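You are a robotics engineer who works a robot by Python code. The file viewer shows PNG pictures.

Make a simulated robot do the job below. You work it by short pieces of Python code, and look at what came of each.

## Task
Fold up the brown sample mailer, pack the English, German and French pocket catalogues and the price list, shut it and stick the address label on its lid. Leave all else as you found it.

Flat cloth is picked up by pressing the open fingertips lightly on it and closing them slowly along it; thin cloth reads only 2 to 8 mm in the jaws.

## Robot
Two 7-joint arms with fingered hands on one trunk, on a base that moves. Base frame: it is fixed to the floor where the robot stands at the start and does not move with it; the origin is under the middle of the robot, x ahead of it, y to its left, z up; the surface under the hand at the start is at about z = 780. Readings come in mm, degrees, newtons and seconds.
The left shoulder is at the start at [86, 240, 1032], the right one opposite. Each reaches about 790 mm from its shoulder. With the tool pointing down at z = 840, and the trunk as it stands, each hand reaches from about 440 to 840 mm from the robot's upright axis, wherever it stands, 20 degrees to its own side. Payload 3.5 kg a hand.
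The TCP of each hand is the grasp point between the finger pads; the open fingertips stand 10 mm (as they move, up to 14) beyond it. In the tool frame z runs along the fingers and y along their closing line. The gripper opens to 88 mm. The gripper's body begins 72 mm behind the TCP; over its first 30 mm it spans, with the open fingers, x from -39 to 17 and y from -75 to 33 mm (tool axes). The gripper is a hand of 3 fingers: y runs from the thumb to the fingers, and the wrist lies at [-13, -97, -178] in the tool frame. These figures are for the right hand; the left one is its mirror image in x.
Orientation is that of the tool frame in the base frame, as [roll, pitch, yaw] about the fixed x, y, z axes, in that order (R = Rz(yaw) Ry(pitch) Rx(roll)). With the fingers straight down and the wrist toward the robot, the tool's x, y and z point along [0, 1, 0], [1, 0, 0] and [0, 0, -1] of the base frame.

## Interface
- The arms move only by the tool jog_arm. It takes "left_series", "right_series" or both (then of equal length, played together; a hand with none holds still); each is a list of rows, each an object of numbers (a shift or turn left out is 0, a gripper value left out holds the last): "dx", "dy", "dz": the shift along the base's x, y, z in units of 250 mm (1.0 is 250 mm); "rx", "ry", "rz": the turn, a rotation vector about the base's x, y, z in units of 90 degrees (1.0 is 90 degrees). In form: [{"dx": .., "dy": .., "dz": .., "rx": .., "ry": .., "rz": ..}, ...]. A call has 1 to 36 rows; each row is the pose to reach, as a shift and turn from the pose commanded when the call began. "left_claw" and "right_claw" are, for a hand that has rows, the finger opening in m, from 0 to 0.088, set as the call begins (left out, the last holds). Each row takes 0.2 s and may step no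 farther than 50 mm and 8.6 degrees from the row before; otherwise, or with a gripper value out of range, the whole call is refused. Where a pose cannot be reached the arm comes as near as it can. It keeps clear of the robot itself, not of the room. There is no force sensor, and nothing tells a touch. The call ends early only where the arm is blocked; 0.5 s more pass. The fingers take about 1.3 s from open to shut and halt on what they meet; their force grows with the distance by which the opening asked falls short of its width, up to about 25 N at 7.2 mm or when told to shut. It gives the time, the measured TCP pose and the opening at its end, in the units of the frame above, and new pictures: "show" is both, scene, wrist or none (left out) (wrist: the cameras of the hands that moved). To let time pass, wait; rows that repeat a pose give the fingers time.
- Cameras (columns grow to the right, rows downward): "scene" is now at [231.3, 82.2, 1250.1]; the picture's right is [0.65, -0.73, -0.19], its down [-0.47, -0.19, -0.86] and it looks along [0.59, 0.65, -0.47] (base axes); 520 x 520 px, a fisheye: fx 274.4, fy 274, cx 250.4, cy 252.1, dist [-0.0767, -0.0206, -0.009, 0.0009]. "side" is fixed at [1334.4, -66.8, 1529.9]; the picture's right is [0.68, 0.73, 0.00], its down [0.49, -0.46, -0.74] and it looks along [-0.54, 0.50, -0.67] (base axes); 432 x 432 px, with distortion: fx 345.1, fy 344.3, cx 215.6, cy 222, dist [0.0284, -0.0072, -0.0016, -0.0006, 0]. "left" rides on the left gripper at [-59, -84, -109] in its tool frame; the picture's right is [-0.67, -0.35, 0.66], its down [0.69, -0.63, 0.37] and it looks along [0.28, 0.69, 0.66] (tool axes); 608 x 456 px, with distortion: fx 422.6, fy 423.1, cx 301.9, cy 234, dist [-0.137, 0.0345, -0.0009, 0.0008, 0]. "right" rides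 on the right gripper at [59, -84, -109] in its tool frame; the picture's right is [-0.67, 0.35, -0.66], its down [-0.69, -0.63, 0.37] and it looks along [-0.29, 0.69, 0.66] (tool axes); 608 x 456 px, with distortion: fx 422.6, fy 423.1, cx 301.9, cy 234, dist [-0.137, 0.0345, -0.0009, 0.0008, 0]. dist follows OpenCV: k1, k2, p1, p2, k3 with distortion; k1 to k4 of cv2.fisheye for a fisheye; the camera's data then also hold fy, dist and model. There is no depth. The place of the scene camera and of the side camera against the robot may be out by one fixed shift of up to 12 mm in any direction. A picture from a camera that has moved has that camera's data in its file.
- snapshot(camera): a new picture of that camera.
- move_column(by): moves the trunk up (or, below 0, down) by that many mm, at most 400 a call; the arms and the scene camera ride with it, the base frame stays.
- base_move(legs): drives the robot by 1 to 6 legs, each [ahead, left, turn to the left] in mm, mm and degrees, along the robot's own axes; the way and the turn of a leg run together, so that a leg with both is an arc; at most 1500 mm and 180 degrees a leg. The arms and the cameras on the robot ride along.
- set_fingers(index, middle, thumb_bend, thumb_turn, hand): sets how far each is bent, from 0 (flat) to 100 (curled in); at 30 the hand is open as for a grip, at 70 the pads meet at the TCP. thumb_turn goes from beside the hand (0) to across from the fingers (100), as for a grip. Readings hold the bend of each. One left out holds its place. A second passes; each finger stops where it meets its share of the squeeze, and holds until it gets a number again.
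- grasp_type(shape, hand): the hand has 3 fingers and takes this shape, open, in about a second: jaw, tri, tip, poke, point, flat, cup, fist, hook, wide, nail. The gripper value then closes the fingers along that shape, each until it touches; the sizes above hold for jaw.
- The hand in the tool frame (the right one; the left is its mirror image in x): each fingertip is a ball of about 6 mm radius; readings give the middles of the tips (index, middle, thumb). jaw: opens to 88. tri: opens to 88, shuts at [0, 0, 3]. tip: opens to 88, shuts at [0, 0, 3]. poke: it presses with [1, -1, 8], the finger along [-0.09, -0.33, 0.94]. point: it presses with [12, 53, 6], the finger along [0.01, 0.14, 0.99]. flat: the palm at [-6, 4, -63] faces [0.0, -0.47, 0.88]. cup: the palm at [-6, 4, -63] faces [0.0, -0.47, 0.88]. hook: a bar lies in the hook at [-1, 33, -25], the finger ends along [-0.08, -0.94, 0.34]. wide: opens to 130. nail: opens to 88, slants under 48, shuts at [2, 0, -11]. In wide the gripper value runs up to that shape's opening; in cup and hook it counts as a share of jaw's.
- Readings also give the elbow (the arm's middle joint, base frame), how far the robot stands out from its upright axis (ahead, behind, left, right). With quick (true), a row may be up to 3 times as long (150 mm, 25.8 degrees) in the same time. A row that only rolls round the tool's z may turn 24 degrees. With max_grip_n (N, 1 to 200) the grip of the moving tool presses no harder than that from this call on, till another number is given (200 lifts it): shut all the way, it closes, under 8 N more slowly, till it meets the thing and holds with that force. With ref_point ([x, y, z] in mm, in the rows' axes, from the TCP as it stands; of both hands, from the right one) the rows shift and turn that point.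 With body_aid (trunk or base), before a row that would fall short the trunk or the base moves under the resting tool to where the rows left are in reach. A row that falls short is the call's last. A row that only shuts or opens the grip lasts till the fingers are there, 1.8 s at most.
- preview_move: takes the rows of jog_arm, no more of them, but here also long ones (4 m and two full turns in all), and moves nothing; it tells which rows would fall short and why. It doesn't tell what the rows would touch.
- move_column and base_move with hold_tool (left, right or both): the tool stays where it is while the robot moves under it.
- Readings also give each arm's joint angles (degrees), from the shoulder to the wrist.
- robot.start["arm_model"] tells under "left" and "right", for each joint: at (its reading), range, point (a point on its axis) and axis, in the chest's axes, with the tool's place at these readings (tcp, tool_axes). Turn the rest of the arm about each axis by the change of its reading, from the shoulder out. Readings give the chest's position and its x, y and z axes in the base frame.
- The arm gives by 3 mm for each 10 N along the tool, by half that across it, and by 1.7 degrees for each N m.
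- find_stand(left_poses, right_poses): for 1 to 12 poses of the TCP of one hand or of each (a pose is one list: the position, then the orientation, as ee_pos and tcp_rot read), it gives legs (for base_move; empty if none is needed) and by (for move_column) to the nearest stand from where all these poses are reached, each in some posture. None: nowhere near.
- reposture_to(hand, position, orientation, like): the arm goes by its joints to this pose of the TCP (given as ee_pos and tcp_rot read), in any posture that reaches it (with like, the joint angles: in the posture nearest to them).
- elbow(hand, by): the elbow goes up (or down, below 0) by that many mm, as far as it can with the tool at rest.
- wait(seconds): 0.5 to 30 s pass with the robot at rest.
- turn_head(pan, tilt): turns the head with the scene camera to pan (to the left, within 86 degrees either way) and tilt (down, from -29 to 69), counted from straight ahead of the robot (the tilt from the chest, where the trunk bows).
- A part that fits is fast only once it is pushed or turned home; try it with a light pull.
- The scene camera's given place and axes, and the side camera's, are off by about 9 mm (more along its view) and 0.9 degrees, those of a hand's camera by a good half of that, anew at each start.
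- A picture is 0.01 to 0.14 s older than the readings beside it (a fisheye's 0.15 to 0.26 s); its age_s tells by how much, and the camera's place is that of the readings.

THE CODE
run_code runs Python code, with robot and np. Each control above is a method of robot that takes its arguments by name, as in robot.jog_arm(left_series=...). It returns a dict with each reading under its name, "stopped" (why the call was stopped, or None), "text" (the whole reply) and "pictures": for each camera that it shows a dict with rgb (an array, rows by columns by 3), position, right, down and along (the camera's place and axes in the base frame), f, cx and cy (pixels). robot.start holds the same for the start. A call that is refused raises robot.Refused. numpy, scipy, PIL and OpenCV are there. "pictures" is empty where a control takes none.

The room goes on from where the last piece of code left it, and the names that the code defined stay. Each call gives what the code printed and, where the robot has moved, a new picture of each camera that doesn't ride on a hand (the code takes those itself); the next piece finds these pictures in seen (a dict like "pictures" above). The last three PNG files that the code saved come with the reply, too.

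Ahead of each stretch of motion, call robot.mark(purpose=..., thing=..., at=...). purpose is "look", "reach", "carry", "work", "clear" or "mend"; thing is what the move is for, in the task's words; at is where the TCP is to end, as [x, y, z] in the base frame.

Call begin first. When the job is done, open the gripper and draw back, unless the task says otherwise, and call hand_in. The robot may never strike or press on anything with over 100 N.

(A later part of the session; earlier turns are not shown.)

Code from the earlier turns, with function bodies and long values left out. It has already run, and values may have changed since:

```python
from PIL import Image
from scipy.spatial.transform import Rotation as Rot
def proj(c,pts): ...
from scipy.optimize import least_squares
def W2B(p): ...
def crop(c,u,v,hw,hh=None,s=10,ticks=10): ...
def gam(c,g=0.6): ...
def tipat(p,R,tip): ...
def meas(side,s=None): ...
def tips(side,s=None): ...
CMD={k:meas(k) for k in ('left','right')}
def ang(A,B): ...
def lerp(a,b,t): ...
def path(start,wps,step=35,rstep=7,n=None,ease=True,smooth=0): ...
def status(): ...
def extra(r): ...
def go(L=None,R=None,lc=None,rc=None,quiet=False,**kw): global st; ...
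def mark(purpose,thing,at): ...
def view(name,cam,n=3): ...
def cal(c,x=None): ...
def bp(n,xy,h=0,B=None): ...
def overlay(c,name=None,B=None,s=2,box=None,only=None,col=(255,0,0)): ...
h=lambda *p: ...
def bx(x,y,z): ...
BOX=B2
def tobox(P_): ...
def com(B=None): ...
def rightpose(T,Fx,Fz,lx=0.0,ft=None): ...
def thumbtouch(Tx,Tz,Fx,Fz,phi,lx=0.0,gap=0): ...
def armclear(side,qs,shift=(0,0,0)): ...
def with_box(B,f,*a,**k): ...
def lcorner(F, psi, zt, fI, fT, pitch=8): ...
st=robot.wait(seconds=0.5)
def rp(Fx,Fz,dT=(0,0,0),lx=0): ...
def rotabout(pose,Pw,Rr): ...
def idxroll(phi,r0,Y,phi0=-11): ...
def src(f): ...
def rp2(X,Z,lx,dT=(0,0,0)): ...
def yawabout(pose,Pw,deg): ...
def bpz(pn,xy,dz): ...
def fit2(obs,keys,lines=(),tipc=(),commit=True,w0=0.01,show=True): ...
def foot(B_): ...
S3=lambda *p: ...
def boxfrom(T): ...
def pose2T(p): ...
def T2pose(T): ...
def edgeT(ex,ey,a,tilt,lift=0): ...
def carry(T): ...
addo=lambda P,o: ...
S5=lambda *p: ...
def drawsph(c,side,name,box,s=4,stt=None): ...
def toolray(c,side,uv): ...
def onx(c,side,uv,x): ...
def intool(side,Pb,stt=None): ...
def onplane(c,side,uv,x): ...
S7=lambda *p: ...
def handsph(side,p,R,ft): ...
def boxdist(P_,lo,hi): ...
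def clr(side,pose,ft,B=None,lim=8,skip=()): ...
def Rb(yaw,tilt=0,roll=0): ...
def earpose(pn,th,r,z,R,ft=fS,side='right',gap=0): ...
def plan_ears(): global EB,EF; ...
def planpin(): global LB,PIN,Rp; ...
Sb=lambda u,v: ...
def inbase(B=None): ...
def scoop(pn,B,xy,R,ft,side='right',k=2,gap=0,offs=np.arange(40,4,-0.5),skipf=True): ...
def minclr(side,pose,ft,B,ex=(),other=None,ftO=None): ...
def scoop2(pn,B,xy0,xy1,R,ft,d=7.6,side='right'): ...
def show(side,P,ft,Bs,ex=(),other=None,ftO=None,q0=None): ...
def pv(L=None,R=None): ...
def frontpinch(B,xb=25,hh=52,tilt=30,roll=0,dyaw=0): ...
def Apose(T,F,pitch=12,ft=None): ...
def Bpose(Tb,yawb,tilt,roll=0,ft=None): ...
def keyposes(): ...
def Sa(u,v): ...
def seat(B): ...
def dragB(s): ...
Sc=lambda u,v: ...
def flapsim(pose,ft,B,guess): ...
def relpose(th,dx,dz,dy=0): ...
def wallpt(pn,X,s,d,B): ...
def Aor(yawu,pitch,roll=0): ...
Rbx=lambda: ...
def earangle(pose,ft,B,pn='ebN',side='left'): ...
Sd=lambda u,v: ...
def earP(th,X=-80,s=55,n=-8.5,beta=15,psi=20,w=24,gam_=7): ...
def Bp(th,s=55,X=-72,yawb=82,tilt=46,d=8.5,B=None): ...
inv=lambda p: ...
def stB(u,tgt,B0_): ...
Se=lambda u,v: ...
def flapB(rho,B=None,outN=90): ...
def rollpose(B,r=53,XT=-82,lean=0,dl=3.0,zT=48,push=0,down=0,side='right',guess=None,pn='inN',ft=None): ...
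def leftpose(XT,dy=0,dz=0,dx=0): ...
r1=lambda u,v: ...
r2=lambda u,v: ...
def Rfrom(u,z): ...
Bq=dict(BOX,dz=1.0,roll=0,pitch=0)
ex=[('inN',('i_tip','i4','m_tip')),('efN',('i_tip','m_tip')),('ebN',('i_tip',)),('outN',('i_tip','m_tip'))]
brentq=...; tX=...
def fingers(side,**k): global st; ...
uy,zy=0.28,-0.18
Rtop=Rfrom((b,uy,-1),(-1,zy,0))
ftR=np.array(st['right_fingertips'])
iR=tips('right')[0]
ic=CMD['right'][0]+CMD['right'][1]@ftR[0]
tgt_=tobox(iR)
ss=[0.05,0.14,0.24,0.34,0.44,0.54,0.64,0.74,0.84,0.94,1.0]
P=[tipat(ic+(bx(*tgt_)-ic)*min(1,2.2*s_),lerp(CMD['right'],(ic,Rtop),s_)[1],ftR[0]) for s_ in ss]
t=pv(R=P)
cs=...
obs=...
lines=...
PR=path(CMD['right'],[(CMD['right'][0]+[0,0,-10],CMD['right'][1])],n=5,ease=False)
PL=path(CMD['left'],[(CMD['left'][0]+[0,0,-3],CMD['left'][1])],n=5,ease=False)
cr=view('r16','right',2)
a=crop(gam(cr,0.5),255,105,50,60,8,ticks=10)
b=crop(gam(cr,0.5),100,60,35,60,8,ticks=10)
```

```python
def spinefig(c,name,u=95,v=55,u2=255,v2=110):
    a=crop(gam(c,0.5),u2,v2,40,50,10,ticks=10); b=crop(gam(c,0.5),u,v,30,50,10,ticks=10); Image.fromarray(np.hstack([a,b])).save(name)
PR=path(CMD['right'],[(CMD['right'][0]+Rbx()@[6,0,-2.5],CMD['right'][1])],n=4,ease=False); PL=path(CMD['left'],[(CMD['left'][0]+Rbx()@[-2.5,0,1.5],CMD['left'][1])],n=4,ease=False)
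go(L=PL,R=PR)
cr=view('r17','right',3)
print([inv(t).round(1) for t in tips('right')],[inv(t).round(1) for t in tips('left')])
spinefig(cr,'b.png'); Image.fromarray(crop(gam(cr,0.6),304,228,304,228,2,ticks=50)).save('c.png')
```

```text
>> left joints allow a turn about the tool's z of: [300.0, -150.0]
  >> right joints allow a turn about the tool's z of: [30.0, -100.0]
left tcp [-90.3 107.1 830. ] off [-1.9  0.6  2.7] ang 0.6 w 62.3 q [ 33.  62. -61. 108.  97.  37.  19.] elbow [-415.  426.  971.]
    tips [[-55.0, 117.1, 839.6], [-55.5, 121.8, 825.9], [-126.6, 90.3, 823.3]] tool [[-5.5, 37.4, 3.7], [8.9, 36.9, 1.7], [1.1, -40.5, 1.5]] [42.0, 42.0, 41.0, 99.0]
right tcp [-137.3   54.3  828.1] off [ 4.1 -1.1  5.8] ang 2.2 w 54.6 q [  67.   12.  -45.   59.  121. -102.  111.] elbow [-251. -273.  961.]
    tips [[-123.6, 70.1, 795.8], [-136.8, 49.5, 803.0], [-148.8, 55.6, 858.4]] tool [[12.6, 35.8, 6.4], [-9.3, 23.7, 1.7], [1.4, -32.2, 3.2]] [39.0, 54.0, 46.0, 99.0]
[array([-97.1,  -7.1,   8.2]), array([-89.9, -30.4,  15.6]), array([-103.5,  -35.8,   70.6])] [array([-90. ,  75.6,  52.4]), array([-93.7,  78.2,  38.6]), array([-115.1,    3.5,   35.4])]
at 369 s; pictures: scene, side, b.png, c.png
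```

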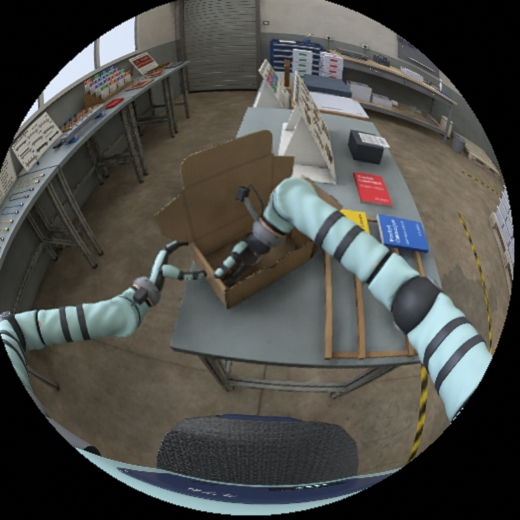

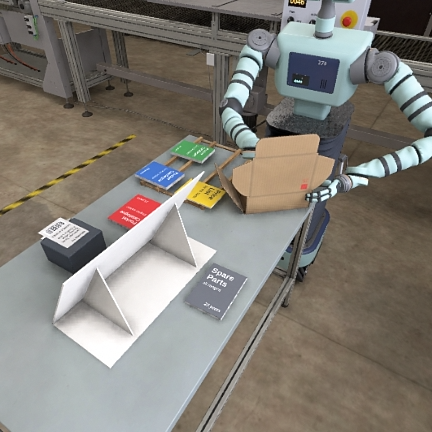

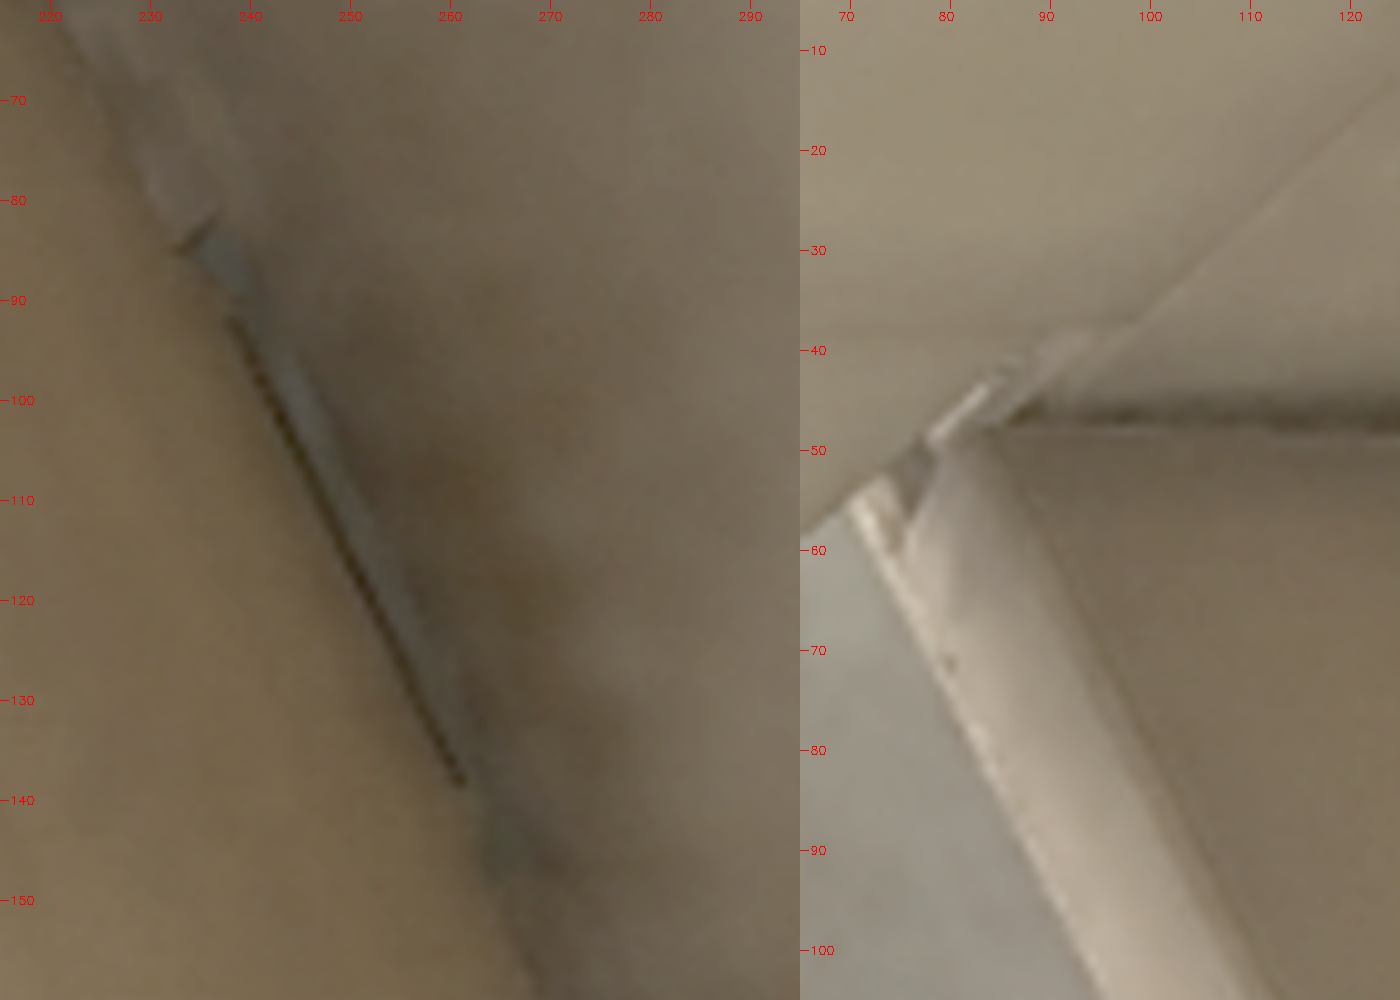

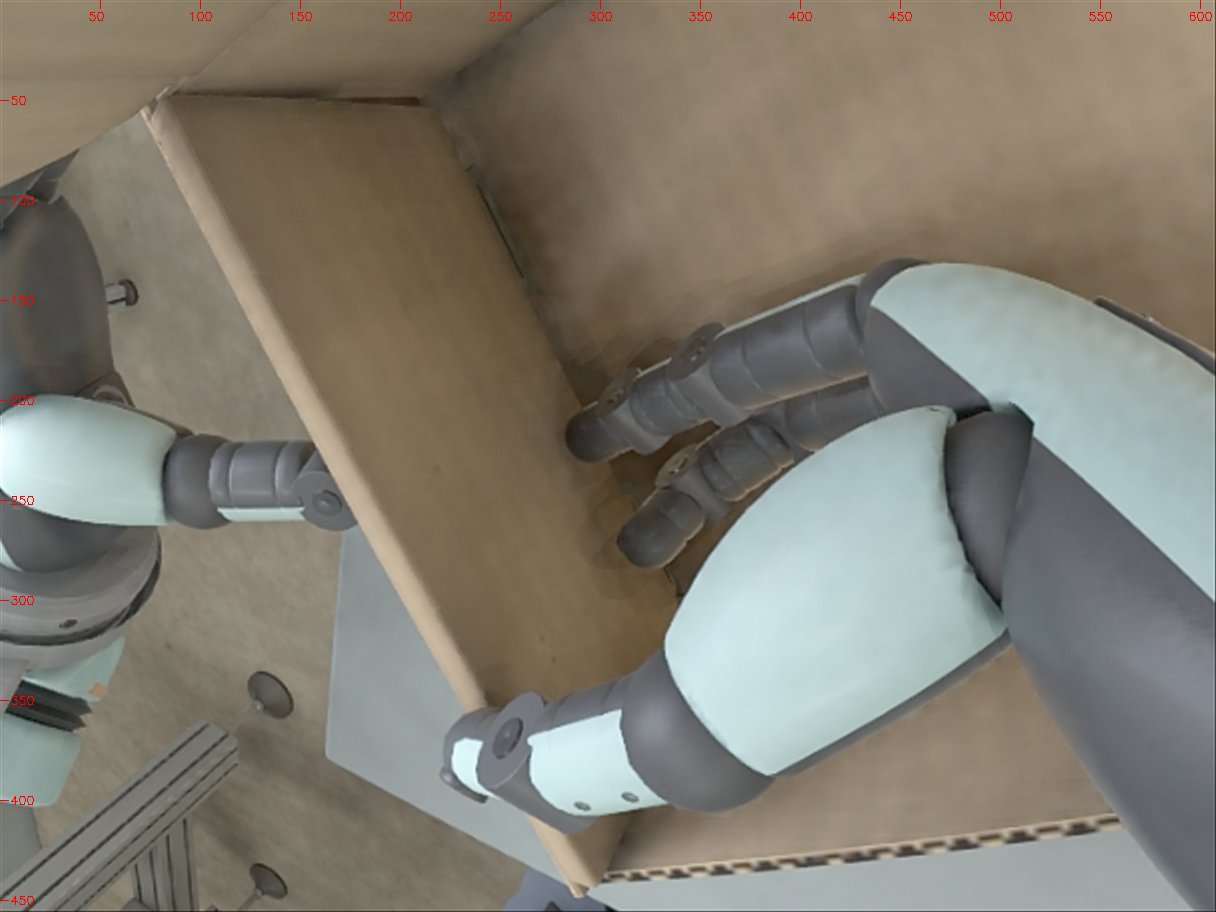

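```python
cs=view('s17','scene',2)
BOX.update(dz=0.5,pitch=0,roll=0,front=91.5,back=90.5,spN=70,inN=110)
obs=[(cr,('inN',(-254.2,66),-2),h(422,107)),(cr,('inN',(-186.2,68),-2),h(163,96)),(cr,('outN',(-179.7,72.5),-2),h(141,110)),(cr,('outN',(-179.7,-72.5),-2),h(582,897)),(cr,('base',(-101.8,53),0),(237,82)),(cr,('base',(-101.8,23),0),(268,145))]
lines=[(cr,('front',(-108,-140.5),(-11,-140.5),-1),h(700,867)),(cr,('front',(-108,-140.5),(-11,-140.5),-1),h(1080,824)),(cr,('base',(-109,71.3),(109,71.3),0),h(555,5))]
B=fit2(obs,['x','y','a','front','back','dz'],lines,w0=0.1)
ftL=np.array(st['left_fingertips']); ftR=np.array(st['right_fingertips'])
print([inv(t).round(1) for t in tips('right')],[inv(t).round(1) for t in tips('left')])
overlay(gam(cs,0.7),'a.png',BOX,5,(120,122,350,322))
cL=CMD['left']; cT=[tobox(cL[0]+cL[1]@f) for f in ftL]; print(np.round(cT,1))
def leftT(X,Z,g):
    """left fingers stay on the back wall; thumb tip to box X,Z"""
    def f(x):
        R=g[1]@Rot.from_rotvec(x[3:]/100).as_matrix(); p=g[0]+x[:3]; I,M,T=[tobox(p+R@q_) for q_ in ftL]; zb=Rbx().T@R[:,2]
        return np.r_[T[0]-X,T[2]-Z,min(I[1],M[1])-min(cT[0][1],cT[1][1]),(I[0]+M[0]-cT[0][0]-cT[1][0])/2,(I[2]+M[2]-cT[0][2]-cT[1][2])/2-np.interp(Z,[40,80],[0,2]),40*(zb[2]+np.interp(Z,[40,80],[0.17,0.2]))]
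    x=least_squares(f,np.zeros(6)).x; return (g[0]+x[:3],g[1]@Rot.from_rotvec(x[3:]/100).as_matrix())
xs=float(inv(tips('right')[2])[0]); g=cL; PL=[]
for X,Z in [(-119,41),(-122,50),(-122,61),(-121,72),(-117,81),(-110,85),(-104.5,83),(-104,78),(-104,74),(-104,71)]:
    g=leftT(X,Z,g); PL.append(g)
print([round(ang(a[1],b[1]),1) for a,b in zip([cL]+PL,PL)])
show('left',PL,ftL,BOX,ex=[('back',('i','m')),('lid',('i',)),('ebN',('i','m'))],other=meas('right'),ftO=ftR); print(pv(L=PL))
```

```text
{'x': -53.0, 'y': 0.4, 'a': -49.0, 'front': 91.1, 'back': 90.5, 'dz': 2.0} resid [[5.7, 0.9], [1.7, 3.7], [-3.6, -2.3], [-1.1, -1.0], [-0.6, -0.4], [0.7, 1.1]] [-1.4, 1.1, 3.1]
[array([-99. ,  -7.6,  11.4]), array([-92. , -31. ,  18.6]), array([-104.5,  -36.2,   74. ])] [array([-89.4,  75. ,  55.2]), array([-93.4,  77.7,  41.5]), array([-116.2,    3.3,   38.9])]
[[ -88.1   76.2   54.6]
 [ -92.    78.8   40.9]
 [-114.     4.3   38.1]]
[np.float64(4.4), np.float64(6.7), np.float64(7.8), np.float64(8.0), np.float64(7.1), np.float64(6.3), np.float64(5.2), np.float64(4.1), np.float64(3.0), np.float64(2.2)]
0 [-89. 109. 829.] (1.6, 'outN:t_tip') [ 34.  63. -62. 106.  91.  32.  31.] err 0
1 [-90. 110. 833.] (4.2, 'outN:i3') [ 37.  66. -63. 107.  96.  27.  36.] err 0
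2 [-90. 110. 839.] (4.4, 'outN:t_tip') [ 40.  69. -65. 110. 110.  22.  34.] err 0
3 [-88. 111. 844.] (3.4, 'outN:t_tip') [ 47.  72. -70. 111. 124.  18.  33.] err 0
4 [-85. 111. 849.] (3.8, 'outN:m4') [ 55.  74. -78. 113. 137.  20.  30.] err 0
5 [-83. 108. 851.] (2.5, 'outN:m4') [ 61.  74. -85. 116. 144.  28.  26.] err 0
6 [-82. 106. 850.] (1.5, 'outN:m4') [ 61.  72. -87. 118. 144.  39.  21.] err 0
7 [-83. 104. 847.] (-2.7, 'spN:t_tip') [ 59.  71. -86. 118. 138.  44.  19.] err 0
8 [-84. 104. 845.] (-6.2, 'spN:t_tip') [ 58.  70. -85. 118. 134.  46.  17.] err 0
9 [-85. 103. 844.] (-6.5, 'inN:t_tip') [ 57.  69. -85. 118. 131.  48.  16.] err 0
every row is in reach
at 369 s; pictures: scene, side, a.png
```

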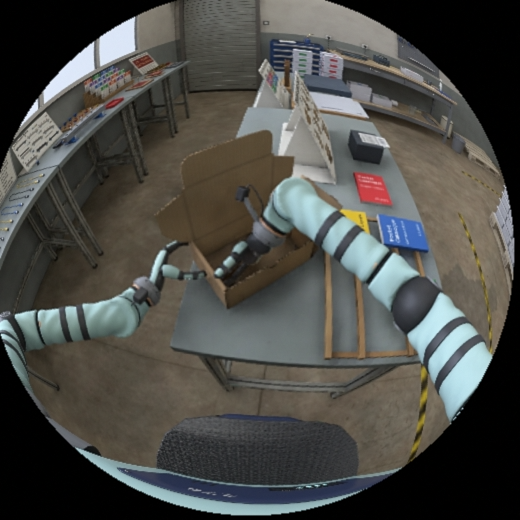

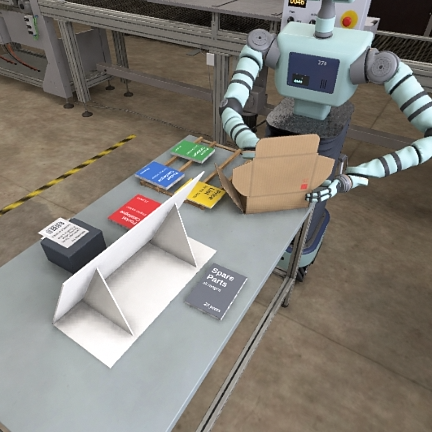

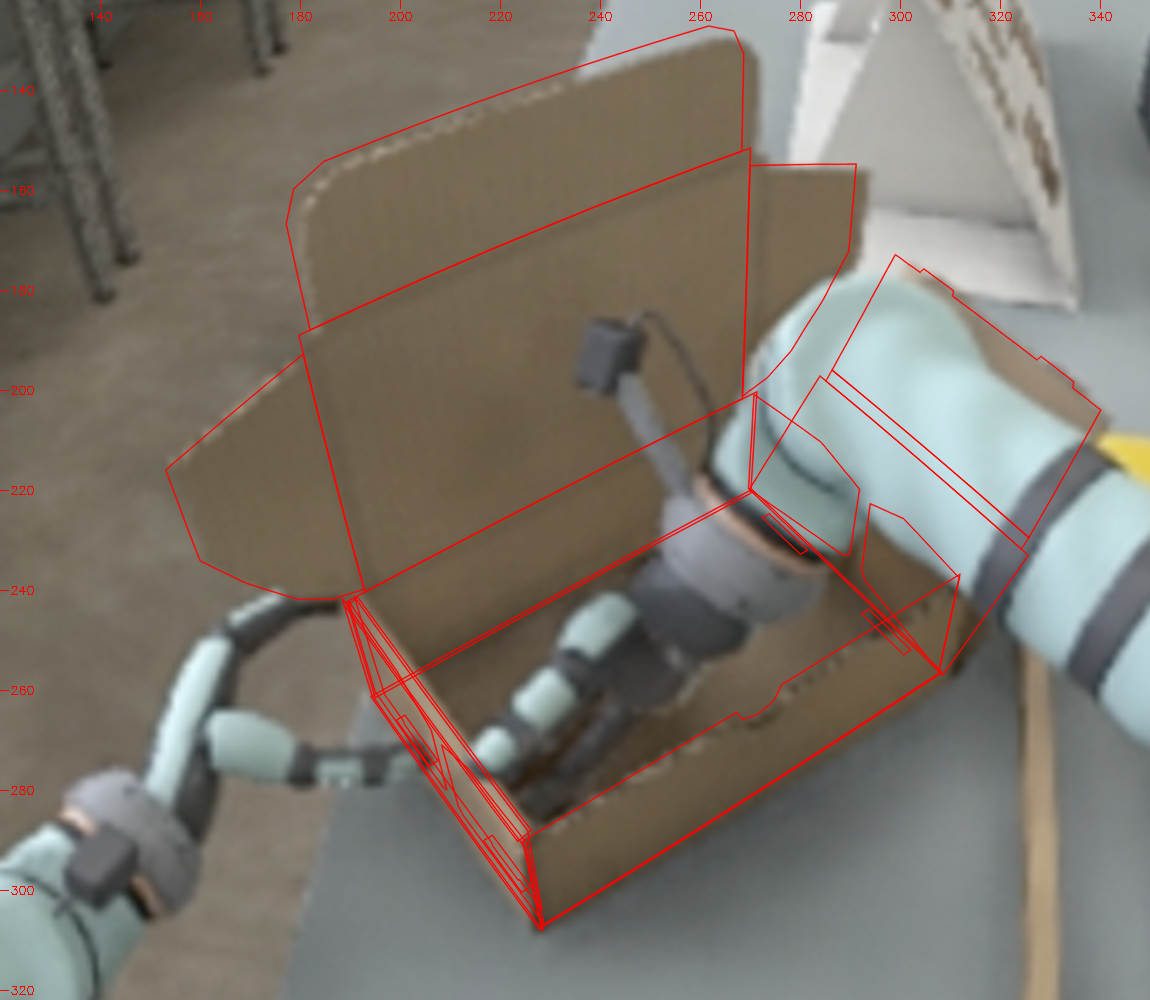

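```python
g=cL; PL=[]
for X,Z in [(-119,41),(-122,50),(-122.5,61),(-122,72),(-118,81),(-111,85),(-106,83),(-105.5,78),(-105.5,73),(-105.5,69.5)]:
    g=leftT(X,Z,g); PL.append(g)
mark('work','sample mailer: press the top of the left wall down',PL[-1][0])
go(L=PL)
cr=view('r18','right',3); cl=view('l18','left',3)
print([inv(t).round(1) for t in tips('right')],[inv(t).round(1) for t in tips('left')])
spinefig(cr,'b.png'); Image.fromarray(crop(gam(cr,0.6),304,228,304,228,2,ticks=50)).save('c.png'); Image.fromarray(crop(gam(cl,0.6),304,228,304,228,2,ticks=50)).save('a.png')
```

```text
>> left joints allow a turn about the tool's z of: [280.0, -130.0]
left tcp [-86.7 102.  846. ] off [-1.4 -1.7  2.9] ang 0.3 w 63.5 q [ 56.  70. -84. 119. 130.  48.  16.] elbow [-364.  426. 1045.]
    tips [[-52.0, 116.7, 841.1], [-56.6, 119.3, 826.5], [-116.9, 80.6, 858.4]] tool [[-5.5, 37.4, 3.7], [9.9, 38.5, 2.2], [-3.3, -38.8, 2.7]] [41.0, 40.0, 42.0, 97.0]
right tcp [-140.2   54.8  827.9] off [ 1.2 -0.7  5.6] ang 1.0 w 48.6 q [  66.   12.  -45.   59.  122. -102.  110.] elbow [-254. -275.  959.]
    tips [[-127.6, 70.7, 798.9], [-141.4, 50.9, 804.4], [-151.0, 52.2, 855.1]] tool [[12.8, 32.5, 6.0], [-9.3, 21.8, 2.8], [-1.9, -29.3, 1.4]] [42.0, 56.0, 50.0, 100.0]
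[array([-102. ,  -10.2,   14.5]), array([-96.1, -33.7,  20. ]), array([-103.3,  -40. ,   70.7])] [array([-87.2,  77. ,  56.7]), array([-92.1,  75.2,  42.1]), array([-102.5,    4.3,   74. ])]
at 372 s; pictures: scene, side, b.png, c.png, a.png
```

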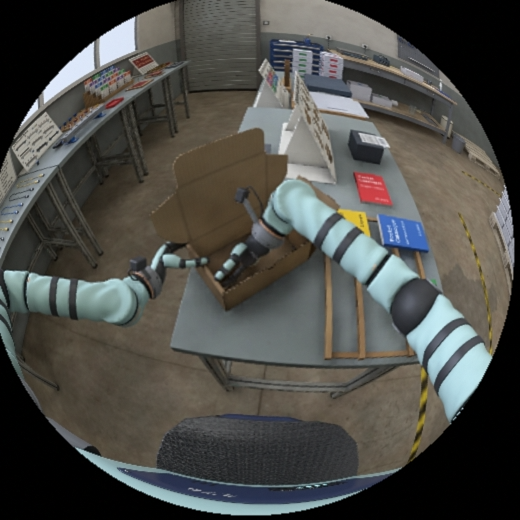

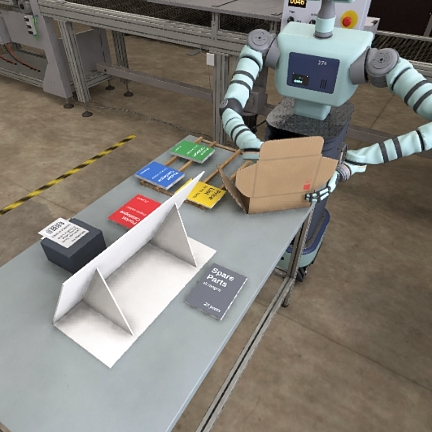

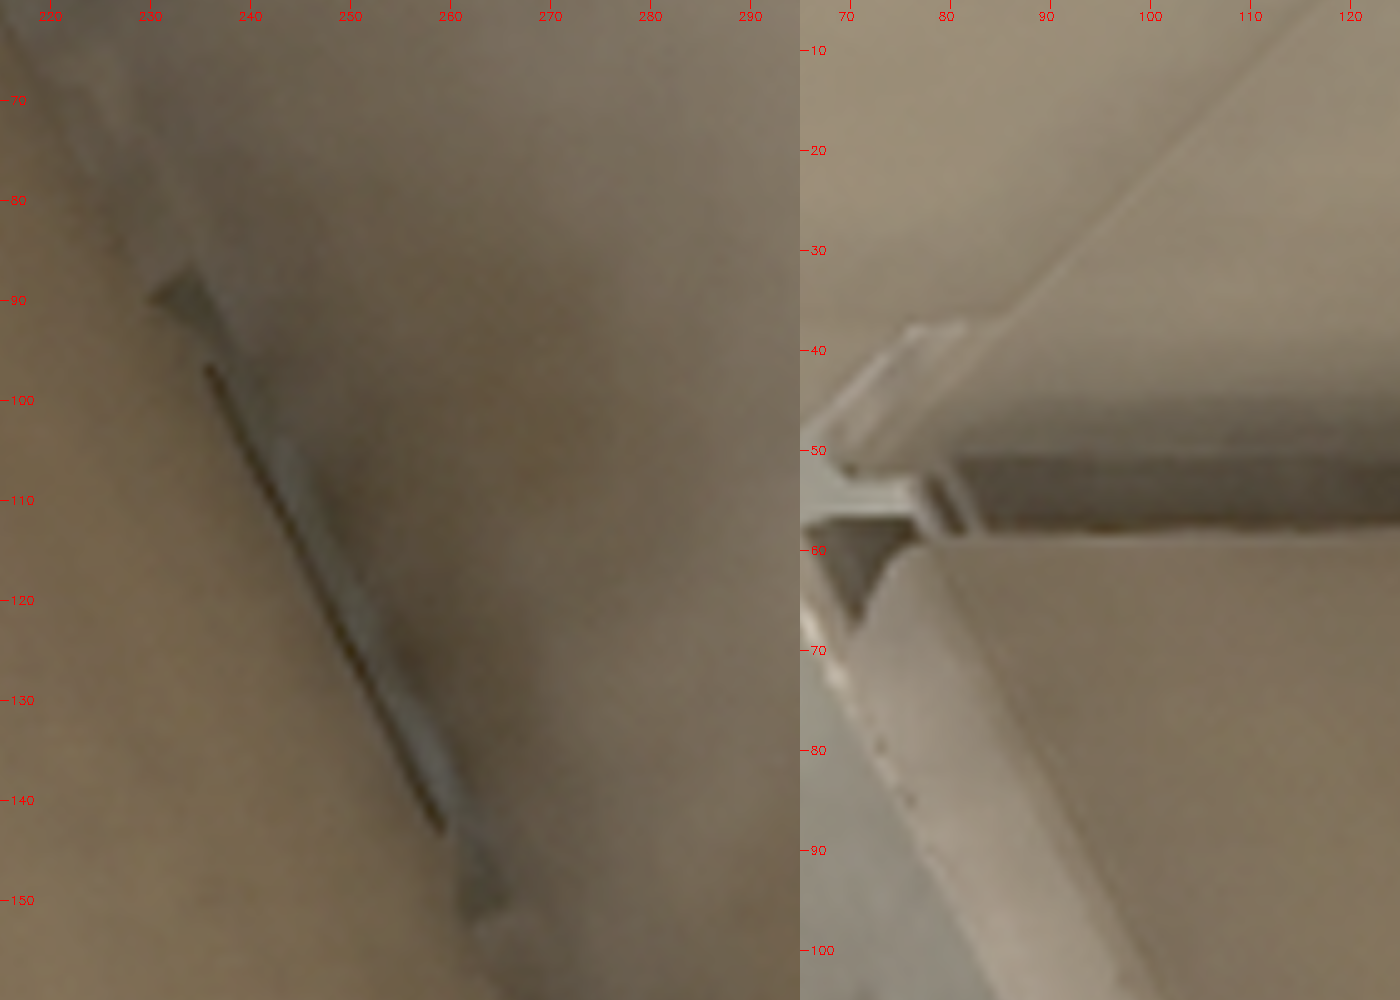

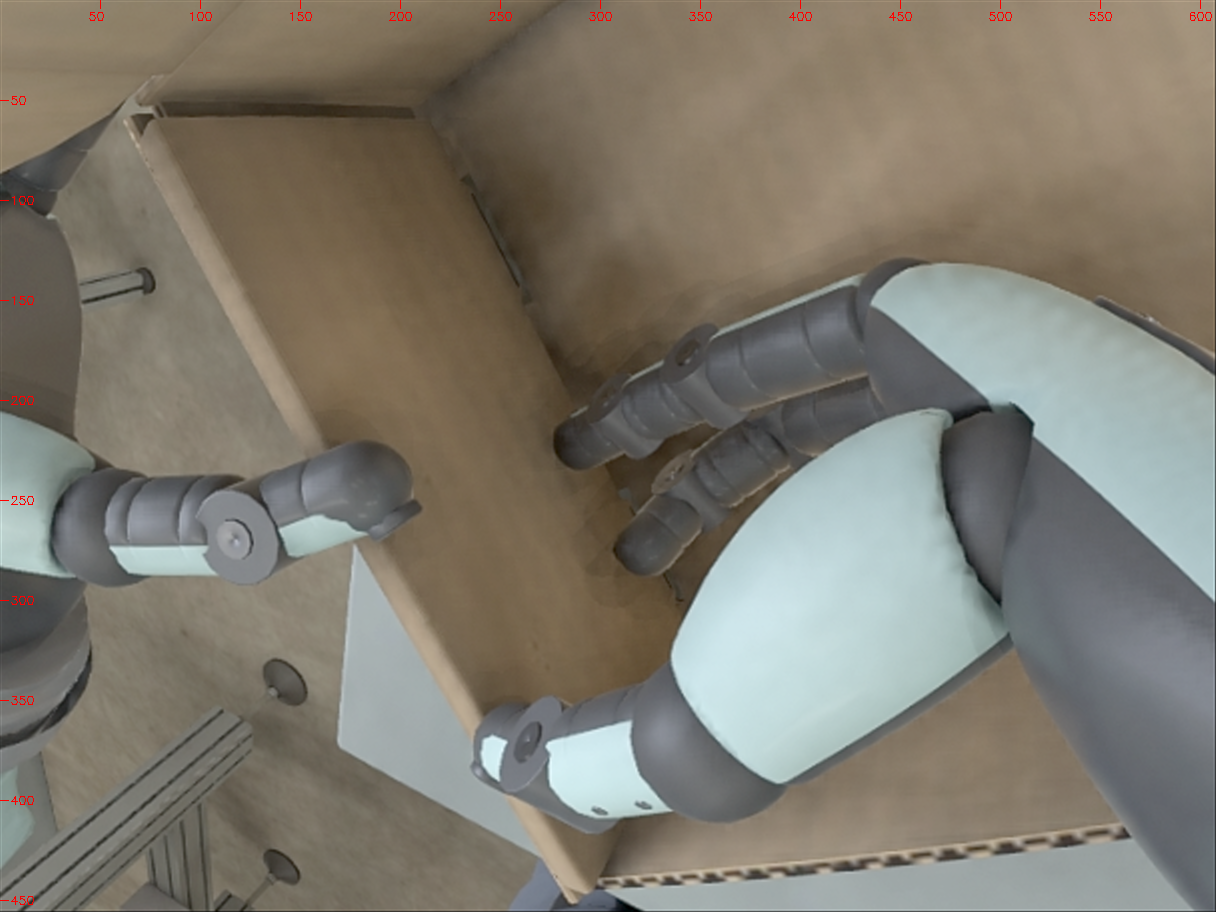

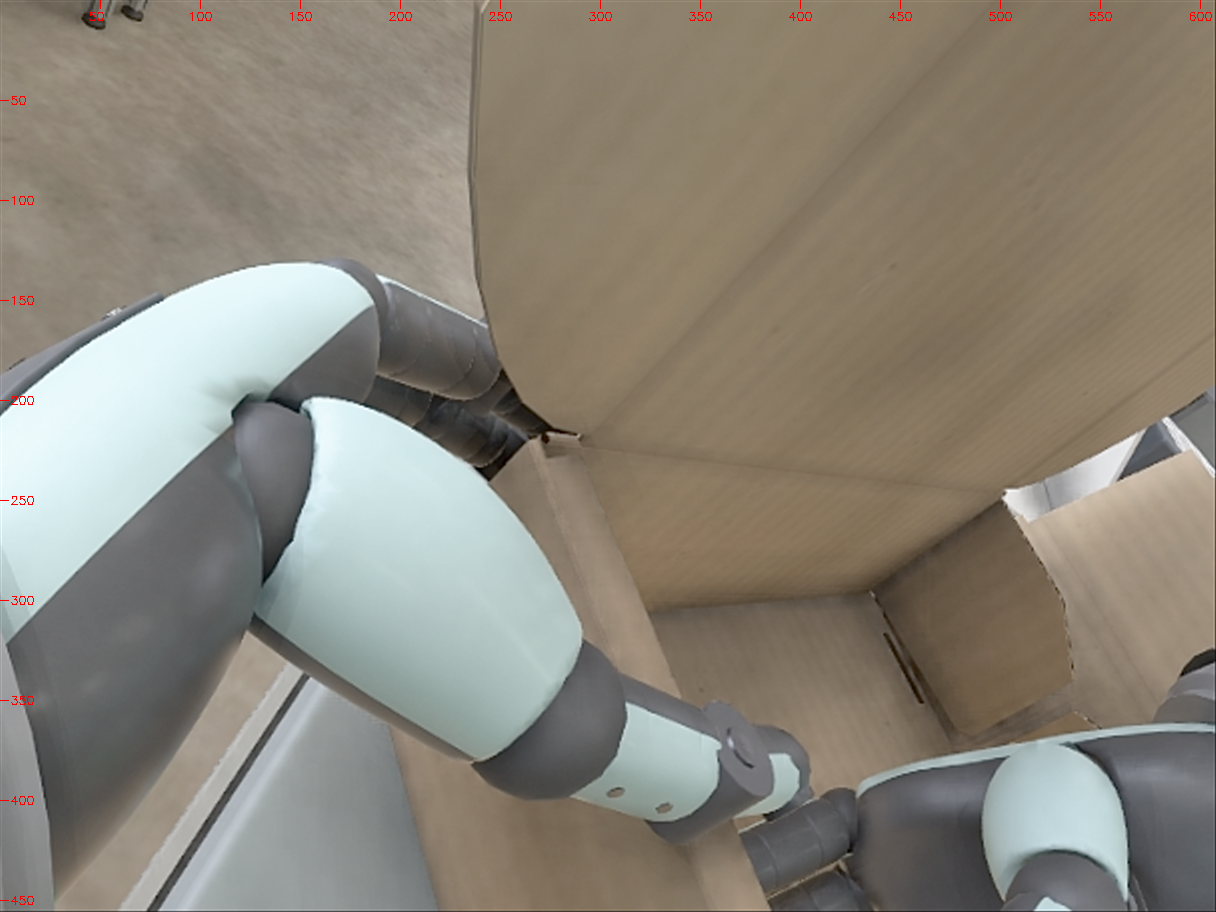

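```python
cL=CMD['left']; pv_=tips('left')[:2].mean(0); axr=Rbx()@[1,0,0]
tl=rotabout(cL,pv_,Rot.from_rotvec(np.radians(4.5)*axr).as_matrix()); tl=(tl[0]+Rbx()@[-1.5,-1,-2],tl[1])
print([tobox(cL[0]+cL[1]@f).round(1) for f in ftL],[tobox(tl[0]+tl[1]@f).round(1) for f in ftL])
go(L=path(cL,[tl],n=4,ease=False),lc=57)
cr=view('r19','right',3); cl=view('l19','left',3)
print([inv(t).round(1) for t in tips('right')],[inv(t).round(1) for t in tips('left')])
spinefig(cr,'b.png',u=85); Image.fromarray(crop(gam(cr,0.6),304,228,304,228,2,ticks=50)).save('c.png'); Image.fromarray(crop(gam(cl,0.55),290,240,60,45,10,ticks=10)).save('a.png')
```

```text
[array([-87.3,  79.1,  55.8]), array([-92.8,  76.2,  42.7]), array([-105.5,    4.3,   69.5])] [array([-88.8,  77.7,  54. ]), array([-94.3,  75.9,  40.7]), array([-107. ,    2.1,   61.8])]
  >> left joints allow a turn about the tool's z of: [280.0, -130.0]
left tcp [-85.7 102.7 842.4] off [ 1.8 -1.   3.9] ang 0.4 w 45.3 q [ 55.  69. -84. 118. 127.  51.  12.] elbow [-360.  427. 1039.]
    tips [[-54.8, 115.4, 840.8], [-57.5, 117.1, 826.4], [-100.9, 89.3, 854.9]] tool [[-5.3, 32.8, 3.7], [9.4, 33.9, 4.0], [-9.4, -21.8, 1.9]] [46.0, 44.0, 56.0, 94.0]
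right tcp [-140.3   54.8  827.8] off [ 1.1 -0.6  5.5] ang 1.0 w 48.6 q [  66.   12.  -45.   59.  121. -102.  110.] elbow [-254. -275.  959.]
    tips [[-127.7, 70.8, 798.8], [-140.5, 51.4, 805.2], [-151.1, 52.1, 855.0]] tool [[12.8, 32.5, 6.0], [-8.2, 21.2, 2.2], [-1.9, -29.3, 1.4]] [42.0, 57.0, 50.0, 100.0]
[array([-102.1,  -10.2,   14.4]), array([-95.9, -32.7,  20.8]), array([-103.4,  -40.2,   70.6])] [array([-88. ,  74. ,  56.4]), array([-91.1,  73.1,  42. ]), array([-98.6,  22.2,  70.5])]
at 373 s; pictures: scene, side, b.png, c.png, a.png
```

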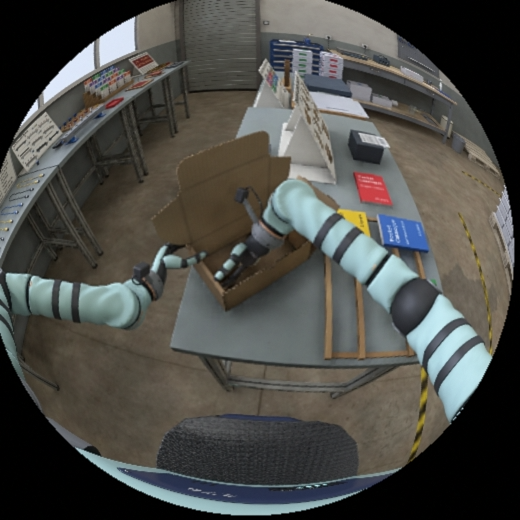

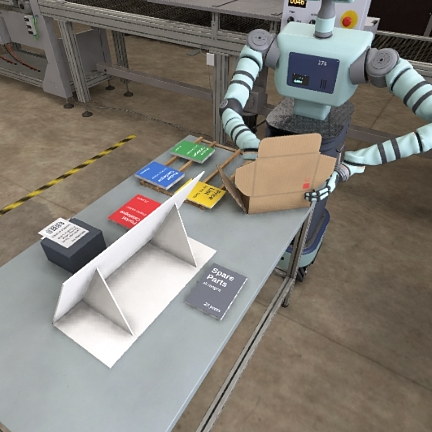

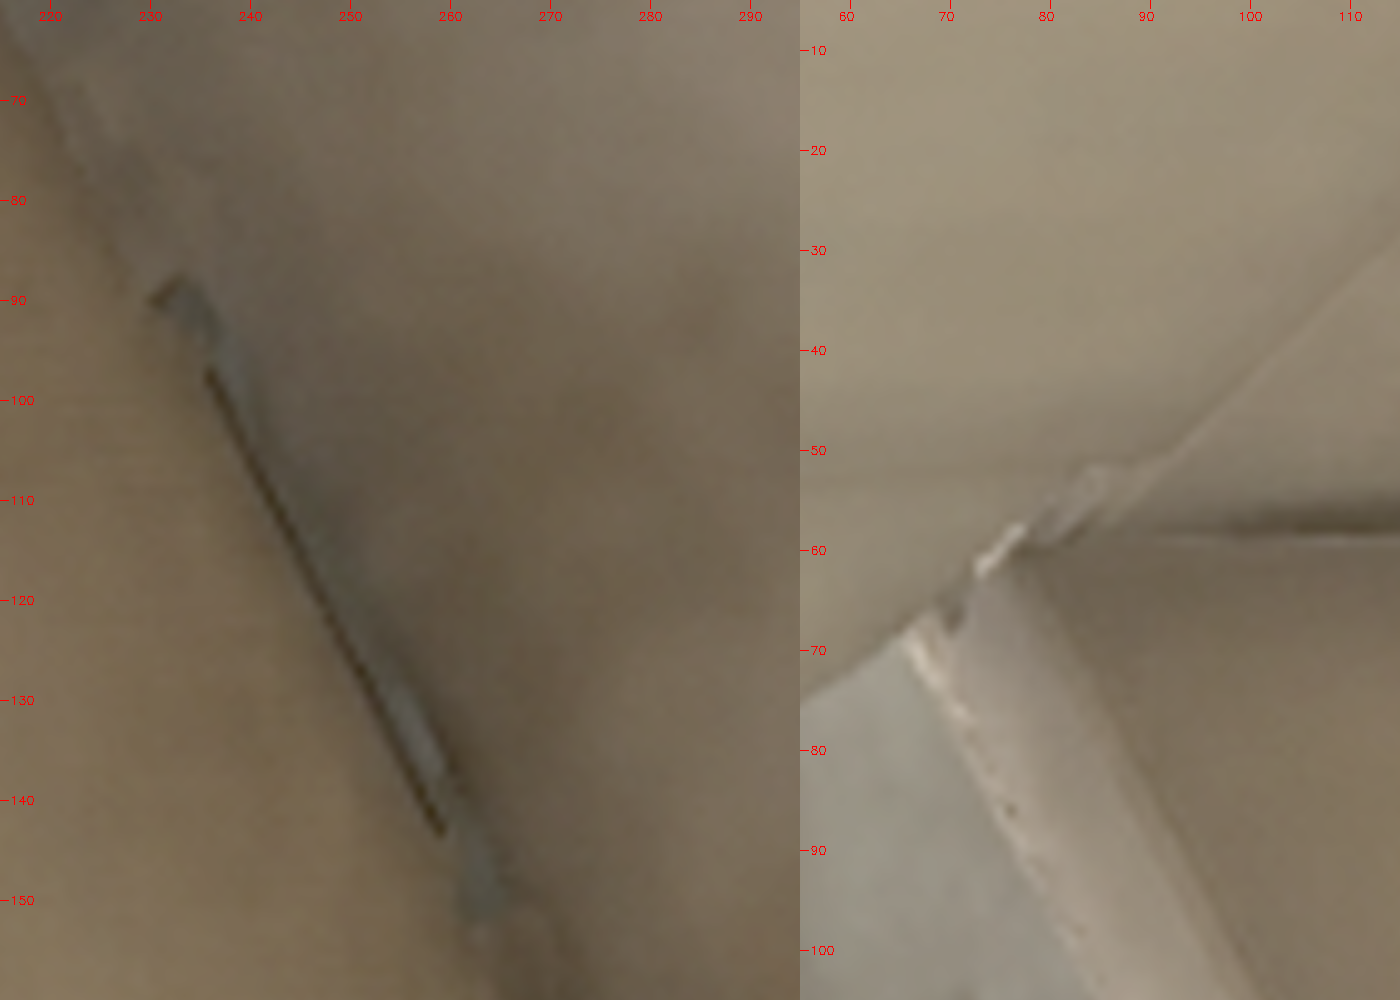

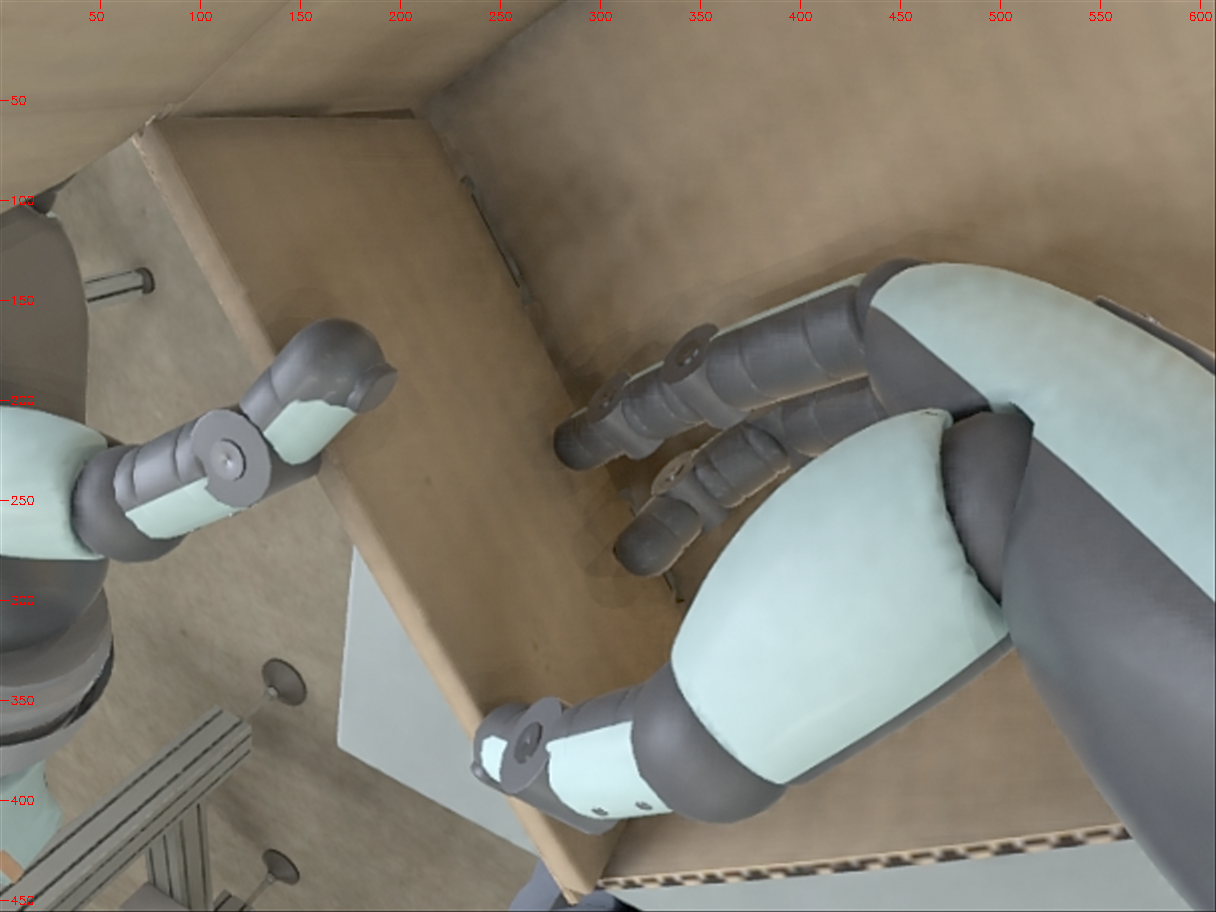

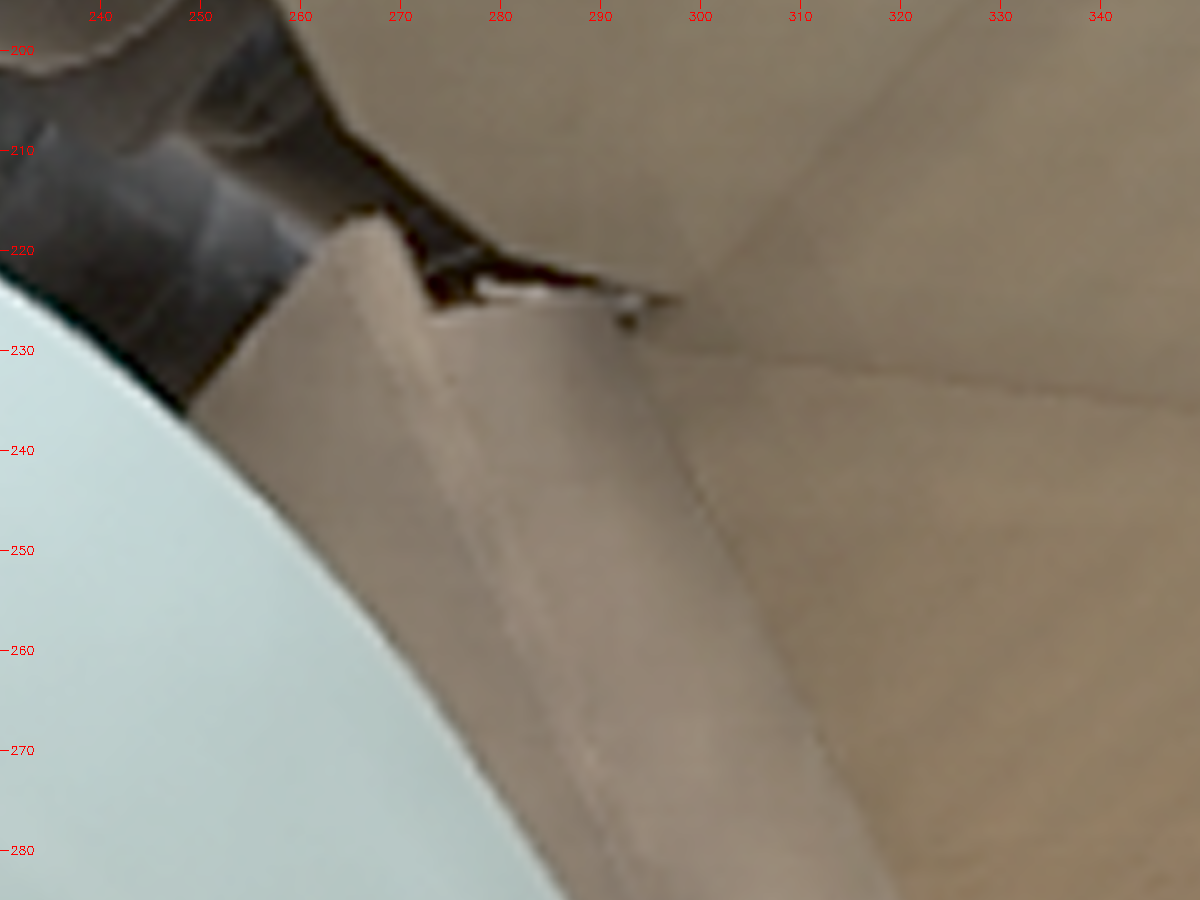

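```python
c0=CMD['right']
PR=[(c0[0]+Rbx()@d,c0[1]) for d in ([1,0,4.5],[4,0,8],[11,0,10],[19,0,12],[24,0,13])]
mark('clear','sample mailer: left inner wall',PR[-1][0])
go(R=PR,rc=60)
cr=view('r20','right',3)
print([inv(t).round(1) for t in tips('right')],[inv(t).round(1) for t in tips('left')])
Image.fromarray(crop(gam(cr,0.6),304,228,304,228,2,ticks=50)).save('c.png')
uv=proj(cal(cr),W2B(bp('base',[(-104,38),(-104,-38)],0,BOX))); print(uv)
Image.fromarray(np.hstack([crop(gam(cr,0.5),int(u),int(v),30,40,11,ticks=10) for u,v in uv])).save('b.png')
```

```text
>> right joints allow a turn about the tool's z of: [30.0, -100.0]
left tcp [-85.9 102.3 842.5] off [ 1.5 -1.4  4. ] ang 0.6 w 51.3 q [ 55.  69. -84. 119. 127.  51.  12.] elbow [-364.  431. 1038.]
    tips [[-55.0, 114.9, 840.8], [-59.1, 117.0, 826.5], [-108.6, 83.4, 856.4]] tool [[-5.3, 32.8, 3.7], [9.7, 33.0, 3.0], [-9.1, -31.2, 3.0]] [46.0, 45.0, 49.0, 94.0]
right tcp [-125.3   37.5  834.6] off [ 0.3  0.1 -0.7] ang 0.3 w 62.5 q [  67.   13.  -44.   56.  125. -105.  109.] elbow [-247. -276.  966.]
    tips [[-113.2, 47.3, 794.1], [-123.4, 35.0, 798.0], [-136.9, 34.6, 868.3]] tool [[5.0, 43.0, 3.7], [-9.6, 35.3, 3.1], [-0.9, -35.7, 1.4]] [37.0, 43.0, 43.0, 99.0]
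[array([-74.9, -14.7,   9.7]), array([-72.3, -30.5,  13.6]), array([-80.9, -40.9,  83.9])] [array([-87.8,  73.5,  56.4]), array([-92.1,  71.8,  42.1]), array([-99.1,  12.4,  72. ])]
[[227.5 128.1]
 [299.7 271.2]]
at 375 s; pictures: scene, side, c.png, b.png
```

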